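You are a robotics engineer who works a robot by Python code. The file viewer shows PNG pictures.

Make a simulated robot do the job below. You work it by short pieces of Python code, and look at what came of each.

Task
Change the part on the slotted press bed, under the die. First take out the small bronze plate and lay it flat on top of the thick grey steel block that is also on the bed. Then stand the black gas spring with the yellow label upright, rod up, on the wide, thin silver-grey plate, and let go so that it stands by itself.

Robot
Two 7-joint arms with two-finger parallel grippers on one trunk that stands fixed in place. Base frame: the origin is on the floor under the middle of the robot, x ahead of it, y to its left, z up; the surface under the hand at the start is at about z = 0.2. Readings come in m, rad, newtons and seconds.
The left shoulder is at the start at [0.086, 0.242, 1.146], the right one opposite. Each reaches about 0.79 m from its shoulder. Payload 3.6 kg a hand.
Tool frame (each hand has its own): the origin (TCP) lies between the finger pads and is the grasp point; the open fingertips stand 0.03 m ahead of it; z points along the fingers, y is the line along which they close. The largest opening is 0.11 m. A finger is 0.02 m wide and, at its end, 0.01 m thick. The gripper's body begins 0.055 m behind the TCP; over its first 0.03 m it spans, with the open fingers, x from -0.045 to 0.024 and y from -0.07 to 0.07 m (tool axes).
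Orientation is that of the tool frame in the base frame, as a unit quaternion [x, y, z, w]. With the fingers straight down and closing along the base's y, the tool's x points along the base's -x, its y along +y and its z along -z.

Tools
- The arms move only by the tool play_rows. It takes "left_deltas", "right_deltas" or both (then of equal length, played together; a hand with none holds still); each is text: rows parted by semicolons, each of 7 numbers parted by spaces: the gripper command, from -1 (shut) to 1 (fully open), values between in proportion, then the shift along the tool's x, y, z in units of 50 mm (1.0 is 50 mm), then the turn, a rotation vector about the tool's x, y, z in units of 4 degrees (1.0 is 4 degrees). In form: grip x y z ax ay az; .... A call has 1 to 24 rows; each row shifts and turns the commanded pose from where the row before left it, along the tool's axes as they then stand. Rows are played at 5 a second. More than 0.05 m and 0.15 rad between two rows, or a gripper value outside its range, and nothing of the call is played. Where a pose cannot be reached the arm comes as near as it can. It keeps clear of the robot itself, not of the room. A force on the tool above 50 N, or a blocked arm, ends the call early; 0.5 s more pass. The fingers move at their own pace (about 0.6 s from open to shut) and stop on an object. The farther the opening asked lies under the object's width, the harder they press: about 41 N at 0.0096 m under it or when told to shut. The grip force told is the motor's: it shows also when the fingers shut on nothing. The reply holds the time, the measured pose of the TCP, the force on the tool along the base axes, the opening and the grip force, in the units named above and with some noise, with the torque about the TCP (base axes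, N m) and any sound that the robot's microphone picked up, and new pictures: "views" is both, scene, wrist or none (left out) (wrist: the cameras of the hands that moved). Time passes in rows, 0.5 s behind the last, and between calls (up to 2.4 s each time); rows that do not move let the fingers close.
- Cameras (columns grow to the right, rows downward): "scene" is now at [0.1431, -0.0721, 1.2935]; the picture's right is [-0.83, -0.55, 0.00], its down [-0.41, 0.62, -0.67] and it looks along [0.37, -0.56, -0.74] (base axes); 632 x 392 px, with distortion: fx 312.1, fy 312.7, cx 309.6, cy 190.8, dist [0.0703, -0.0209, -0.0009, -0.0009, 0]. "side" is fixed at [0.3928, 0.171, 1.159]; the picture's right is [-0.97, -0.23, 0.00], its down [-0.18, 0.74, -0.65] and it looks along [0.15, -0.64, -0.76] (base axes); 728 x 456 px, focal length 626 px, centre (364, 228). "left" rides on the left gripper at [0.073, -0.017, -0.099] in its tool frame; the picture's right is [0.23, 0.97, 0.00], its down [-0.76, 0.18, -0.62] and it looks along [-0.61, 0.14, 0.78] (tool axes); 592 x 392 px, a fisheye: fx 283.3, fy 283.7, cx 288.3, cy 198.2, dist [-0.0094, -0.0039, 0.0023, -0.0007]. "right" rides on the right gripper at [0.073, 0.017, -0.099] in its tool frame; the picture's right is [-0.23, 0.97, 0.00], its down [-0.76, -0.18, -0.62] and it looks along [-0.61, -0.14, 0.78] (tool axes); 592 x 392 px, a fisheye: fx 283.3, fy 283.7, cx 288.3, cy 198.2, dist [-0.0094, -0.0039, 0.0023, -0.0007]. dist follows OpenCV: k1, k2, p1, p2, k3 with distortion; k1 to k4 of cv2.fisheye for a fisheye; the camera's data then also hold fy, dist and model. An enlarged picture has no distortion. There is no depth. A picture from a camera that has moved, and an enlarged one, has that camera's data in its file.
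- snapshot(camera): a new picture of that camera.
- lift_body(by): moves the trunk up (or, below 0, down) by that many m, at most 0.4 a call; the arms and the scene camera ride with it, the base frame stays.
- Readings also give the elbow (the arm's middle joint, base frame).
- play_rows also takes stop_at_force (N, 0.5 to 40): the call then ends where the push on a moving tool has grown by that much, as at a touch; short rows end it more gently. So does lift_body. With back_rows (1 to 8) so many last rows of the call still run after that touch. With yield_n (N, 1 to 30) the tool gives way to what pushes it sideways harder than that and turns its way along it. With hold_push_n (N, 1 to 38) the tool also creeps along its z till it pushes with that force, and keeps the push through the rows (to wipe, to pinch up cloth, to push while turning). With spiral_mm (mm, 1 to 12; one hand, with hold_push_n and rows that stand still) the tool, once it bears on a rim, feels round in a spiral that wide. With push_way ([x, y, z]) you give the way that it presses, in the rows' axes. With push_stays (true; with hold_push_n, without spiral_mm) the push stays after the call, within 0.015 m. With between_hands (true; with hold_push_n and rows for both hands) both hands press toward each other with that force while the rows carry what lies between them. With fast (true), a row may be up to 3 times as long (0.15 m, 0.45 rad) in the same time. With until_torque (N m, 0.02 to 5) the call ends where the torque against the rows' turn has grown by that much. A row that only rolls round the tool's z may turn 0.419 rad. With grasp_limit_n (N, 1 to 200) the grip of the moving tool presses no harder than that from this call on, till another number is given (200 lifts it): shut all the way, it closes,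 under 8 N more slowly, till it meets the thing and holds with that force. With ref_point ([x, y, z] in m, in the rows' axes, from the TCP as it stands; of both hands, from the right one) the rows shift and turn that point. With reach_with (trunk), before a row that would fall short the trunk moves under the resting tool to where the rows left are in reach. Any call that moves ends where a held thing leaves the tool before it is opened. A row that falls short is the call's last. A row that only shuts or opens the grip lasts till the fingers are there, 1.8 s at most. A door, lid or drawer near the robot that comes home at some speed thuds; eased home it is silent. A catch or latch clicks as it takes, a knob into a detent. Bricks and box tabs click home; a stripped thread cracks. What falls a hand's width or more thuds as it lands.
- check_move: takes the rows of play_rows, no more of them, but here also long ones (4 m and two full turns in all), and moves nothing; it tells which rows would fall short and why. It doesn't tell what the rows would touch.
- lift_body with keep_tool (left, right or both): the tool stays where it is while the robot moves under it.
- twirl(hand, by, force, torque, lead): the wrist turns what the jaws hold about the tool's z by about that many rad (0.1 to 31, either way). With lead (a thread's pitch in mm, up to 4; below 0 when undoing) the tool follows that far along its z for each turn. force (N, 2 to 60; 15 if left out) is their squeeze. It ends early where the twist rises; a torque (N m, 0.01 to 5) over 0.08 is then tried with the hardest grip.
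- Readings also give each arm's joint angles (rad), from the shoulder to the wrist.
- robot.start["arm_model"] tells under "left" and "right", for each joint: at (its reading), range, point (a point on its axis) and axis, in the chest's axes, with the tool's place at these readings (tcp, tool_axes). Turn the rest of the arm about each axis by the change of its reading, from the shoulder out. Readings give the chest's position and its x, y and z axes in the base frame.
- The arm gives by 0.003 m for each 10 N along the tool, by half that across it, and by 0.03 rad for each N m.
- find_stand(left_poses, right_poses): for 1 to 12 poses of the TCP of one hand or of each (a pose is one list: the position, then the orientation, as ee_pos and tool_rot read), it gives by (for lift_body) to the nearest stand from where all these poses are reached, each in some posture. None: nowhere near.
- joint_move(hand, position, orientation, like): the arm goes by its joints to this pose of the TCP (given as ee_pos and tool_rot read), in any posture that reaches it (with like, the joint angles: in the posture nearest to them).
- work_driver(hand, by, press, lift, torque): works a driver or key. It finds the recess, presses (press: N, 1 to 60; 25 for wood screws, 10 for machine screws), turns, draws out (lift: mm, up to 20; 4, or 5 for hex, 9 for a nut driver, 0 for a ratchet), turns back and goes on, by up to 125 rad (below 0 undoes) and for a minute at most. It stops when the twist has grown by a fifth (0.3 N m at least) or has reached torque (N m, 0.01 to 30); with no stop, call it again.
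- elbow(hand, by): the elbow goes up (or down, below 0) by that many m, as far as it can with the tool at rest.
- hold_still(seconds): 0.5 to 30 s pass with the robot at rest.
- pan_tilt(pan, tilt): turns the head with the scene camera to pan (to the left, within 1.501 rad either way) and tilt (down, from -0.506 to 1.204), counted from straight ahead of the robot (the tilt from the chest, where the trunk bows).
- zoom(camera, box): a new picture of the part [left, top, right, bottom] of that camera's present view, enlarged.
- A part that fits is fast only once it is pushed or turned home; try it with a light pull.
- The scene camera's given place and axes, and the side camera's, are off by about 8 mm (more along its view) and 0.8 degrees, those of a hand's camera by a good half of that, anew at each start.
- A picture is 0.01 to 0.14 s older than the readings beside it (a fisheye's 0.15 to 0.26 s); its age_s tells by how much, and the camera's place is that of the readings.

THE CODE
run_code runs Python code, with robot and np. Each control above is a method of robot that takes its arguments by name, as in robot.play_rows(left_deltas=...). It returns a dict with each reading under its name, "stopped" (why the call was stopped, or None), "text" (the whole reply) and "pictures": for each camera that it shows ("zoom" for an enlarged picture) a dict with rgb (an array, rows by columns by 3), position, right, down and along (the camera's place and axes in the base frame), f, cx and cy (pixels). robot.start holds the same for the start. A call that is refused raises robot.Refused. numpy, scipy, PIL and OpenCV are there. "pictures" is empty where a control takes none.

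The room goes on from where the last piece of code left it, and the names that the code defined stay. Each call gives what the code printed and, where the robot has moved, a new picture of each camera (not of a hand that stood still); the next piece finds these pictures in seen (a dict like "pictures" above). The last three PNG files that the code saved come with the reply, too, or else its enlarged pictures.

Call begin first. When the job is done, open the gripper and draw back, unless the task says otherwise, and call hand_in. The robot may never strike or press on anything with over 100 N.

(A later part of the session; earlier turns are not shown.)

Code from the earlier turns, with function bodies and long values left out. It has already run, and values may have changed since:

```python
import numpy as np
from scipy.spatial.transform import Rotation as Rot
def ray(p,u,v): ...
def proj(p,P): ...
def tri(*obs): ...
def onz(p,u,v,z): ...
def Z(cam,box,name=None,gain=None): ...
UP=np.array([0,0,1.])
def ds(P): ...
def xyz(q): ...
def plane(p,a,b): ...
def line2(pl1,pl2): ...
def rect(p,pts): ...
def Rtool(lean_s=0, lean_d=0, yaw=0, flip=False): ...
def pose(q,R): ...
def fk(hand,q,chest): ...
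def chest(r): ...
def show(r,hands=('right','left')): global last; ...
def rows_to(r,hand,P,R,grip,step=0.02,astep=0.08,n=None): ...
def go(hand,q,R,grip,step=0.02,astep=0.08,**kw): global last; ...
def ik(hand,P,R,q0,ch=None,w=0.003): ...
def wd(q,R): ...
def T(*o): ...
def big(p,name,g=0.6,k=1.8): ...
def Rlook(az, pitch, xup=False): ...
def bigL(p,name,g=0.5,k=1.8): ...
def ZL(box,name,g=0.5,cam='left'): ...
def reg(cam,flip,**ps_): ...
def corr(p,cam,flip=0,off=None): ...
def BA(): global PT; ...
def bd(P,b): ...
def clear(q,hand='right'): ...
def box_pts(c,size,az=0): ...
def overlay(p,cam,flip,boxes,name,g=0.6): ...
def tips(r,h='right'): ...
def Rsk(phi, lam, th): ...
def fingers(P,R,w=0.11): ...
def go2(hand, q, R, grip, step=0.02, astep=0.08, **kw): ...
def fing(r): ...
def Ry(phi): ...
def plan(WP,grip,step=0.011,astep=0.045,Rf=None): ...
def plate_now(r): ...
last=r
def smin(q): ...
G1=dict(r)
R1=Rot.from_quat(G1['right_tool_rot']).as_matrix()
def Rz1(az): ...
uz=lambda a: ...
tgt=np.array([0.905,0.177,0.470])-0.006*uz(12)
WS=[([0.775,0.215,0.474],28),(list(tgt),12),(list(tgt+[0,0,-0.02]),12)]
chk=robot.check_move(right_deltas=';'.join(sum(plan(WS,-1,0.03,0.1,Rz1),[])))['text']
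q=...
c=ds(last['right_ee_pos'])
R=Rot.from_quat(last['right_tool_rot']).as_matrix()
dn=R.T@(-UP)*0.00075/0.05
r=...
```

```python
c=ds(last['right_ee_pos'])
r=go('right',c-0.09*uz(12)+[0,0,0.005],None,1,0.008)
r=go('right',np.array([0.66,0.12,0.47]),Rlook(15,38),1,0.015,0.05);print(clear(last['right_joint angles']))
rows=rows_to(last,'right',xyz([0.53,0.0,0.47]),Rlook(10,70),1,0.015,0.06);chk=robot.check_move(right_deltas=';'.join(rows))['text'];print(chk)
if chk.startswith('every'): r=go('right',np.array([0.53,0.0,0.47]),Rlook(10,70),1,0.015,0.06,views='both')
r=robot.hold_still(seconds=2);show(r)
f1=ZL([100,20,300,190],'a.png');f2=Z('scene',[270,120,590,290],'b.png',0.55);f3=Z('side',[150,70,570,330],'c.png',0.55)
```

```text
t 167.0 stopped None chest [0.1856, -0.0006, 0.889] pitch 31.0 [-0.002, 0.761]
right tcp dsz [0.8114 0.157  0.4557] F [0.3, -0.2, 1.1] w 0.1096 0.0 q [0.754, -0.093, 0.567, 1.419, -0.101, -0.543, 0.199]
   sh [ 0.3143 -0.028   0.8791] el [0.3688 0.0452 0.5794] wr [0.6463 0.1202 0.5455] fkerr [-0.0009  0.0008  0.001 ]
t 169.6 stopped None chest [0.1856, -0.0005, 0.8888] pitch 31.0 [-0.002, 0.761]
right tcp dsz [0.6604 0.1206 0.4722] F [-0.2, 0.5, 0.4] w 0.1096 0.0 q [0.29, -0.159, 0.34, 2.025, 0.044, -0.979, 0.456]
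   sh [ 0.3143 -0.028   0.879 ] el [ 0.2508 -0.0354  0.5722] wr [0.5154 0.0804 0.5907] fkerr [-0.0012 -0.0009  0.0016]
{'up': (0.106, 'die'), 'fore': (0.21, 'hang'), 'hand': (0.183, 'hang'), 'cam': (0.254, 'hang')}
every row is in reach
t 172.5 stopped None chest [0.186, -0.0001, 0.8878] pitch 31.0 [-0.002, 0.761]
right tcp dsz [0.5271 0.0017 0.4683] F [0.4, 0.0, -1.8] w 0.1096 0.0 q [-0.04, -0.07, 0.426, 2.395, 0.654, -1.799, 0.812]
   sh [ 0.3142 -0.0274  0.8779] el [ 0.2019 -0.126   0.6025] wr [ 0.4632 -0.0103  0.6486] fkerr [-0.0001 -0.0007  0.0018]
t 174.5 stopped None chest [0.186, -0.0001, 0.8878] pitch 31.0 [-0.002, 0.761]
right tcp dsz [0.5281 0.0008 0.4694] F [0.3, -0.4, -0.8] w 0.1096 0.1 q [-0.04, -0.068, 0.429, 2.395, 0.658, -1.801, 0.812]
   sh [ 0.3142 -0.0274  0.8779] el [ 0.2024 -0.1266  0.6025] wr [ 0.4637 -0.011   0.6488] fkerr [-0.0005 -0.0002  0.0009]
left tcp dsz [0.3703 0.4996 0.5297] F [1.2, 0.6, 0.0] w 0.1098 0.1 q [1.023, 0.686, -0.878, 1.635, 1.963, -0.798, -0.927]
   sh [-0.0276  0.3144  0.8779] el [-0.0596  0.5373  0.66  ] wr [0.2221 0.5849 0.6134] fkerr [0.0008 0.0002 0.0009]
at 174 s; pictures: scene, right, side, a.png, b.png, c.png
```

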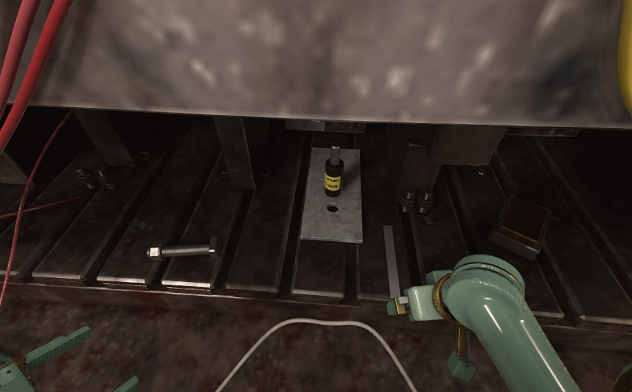

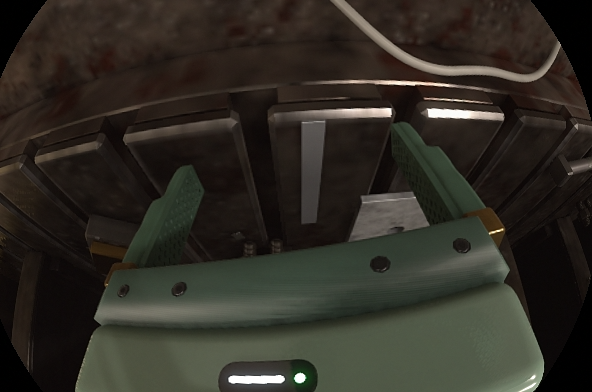

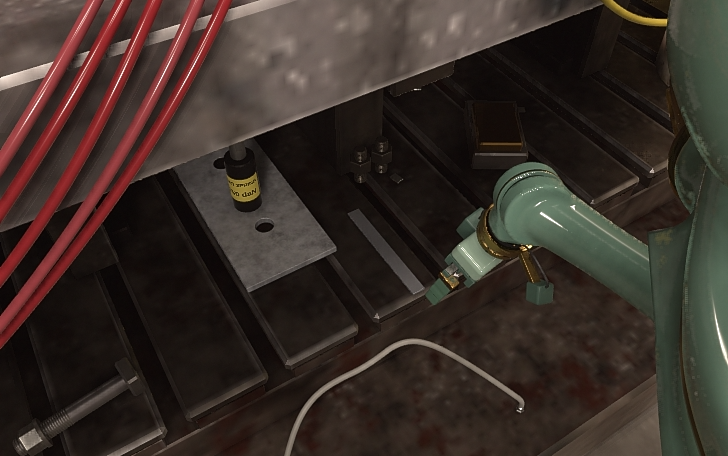

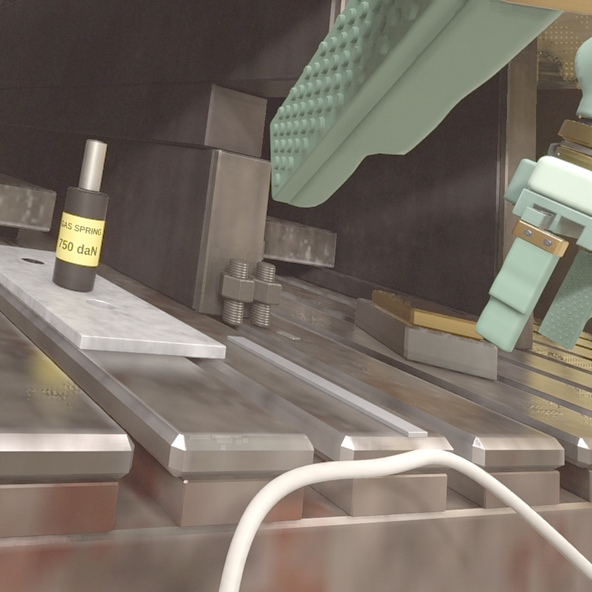

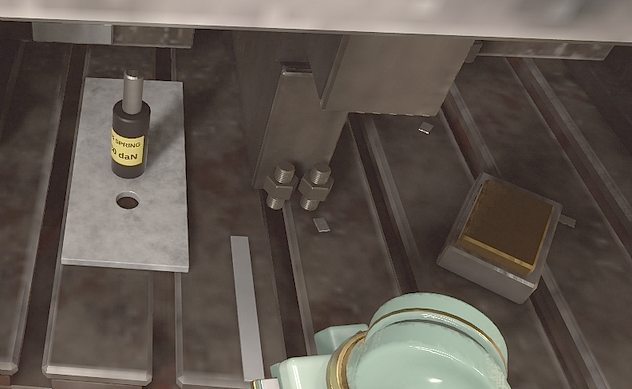

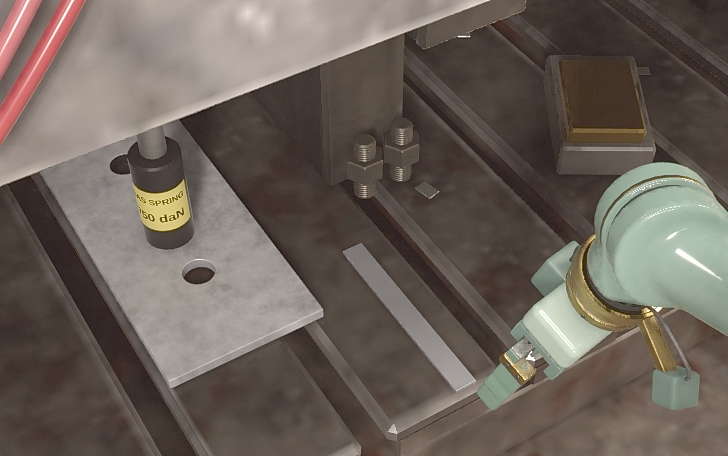

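Request:
hand_in()

```text
Handed in.
```

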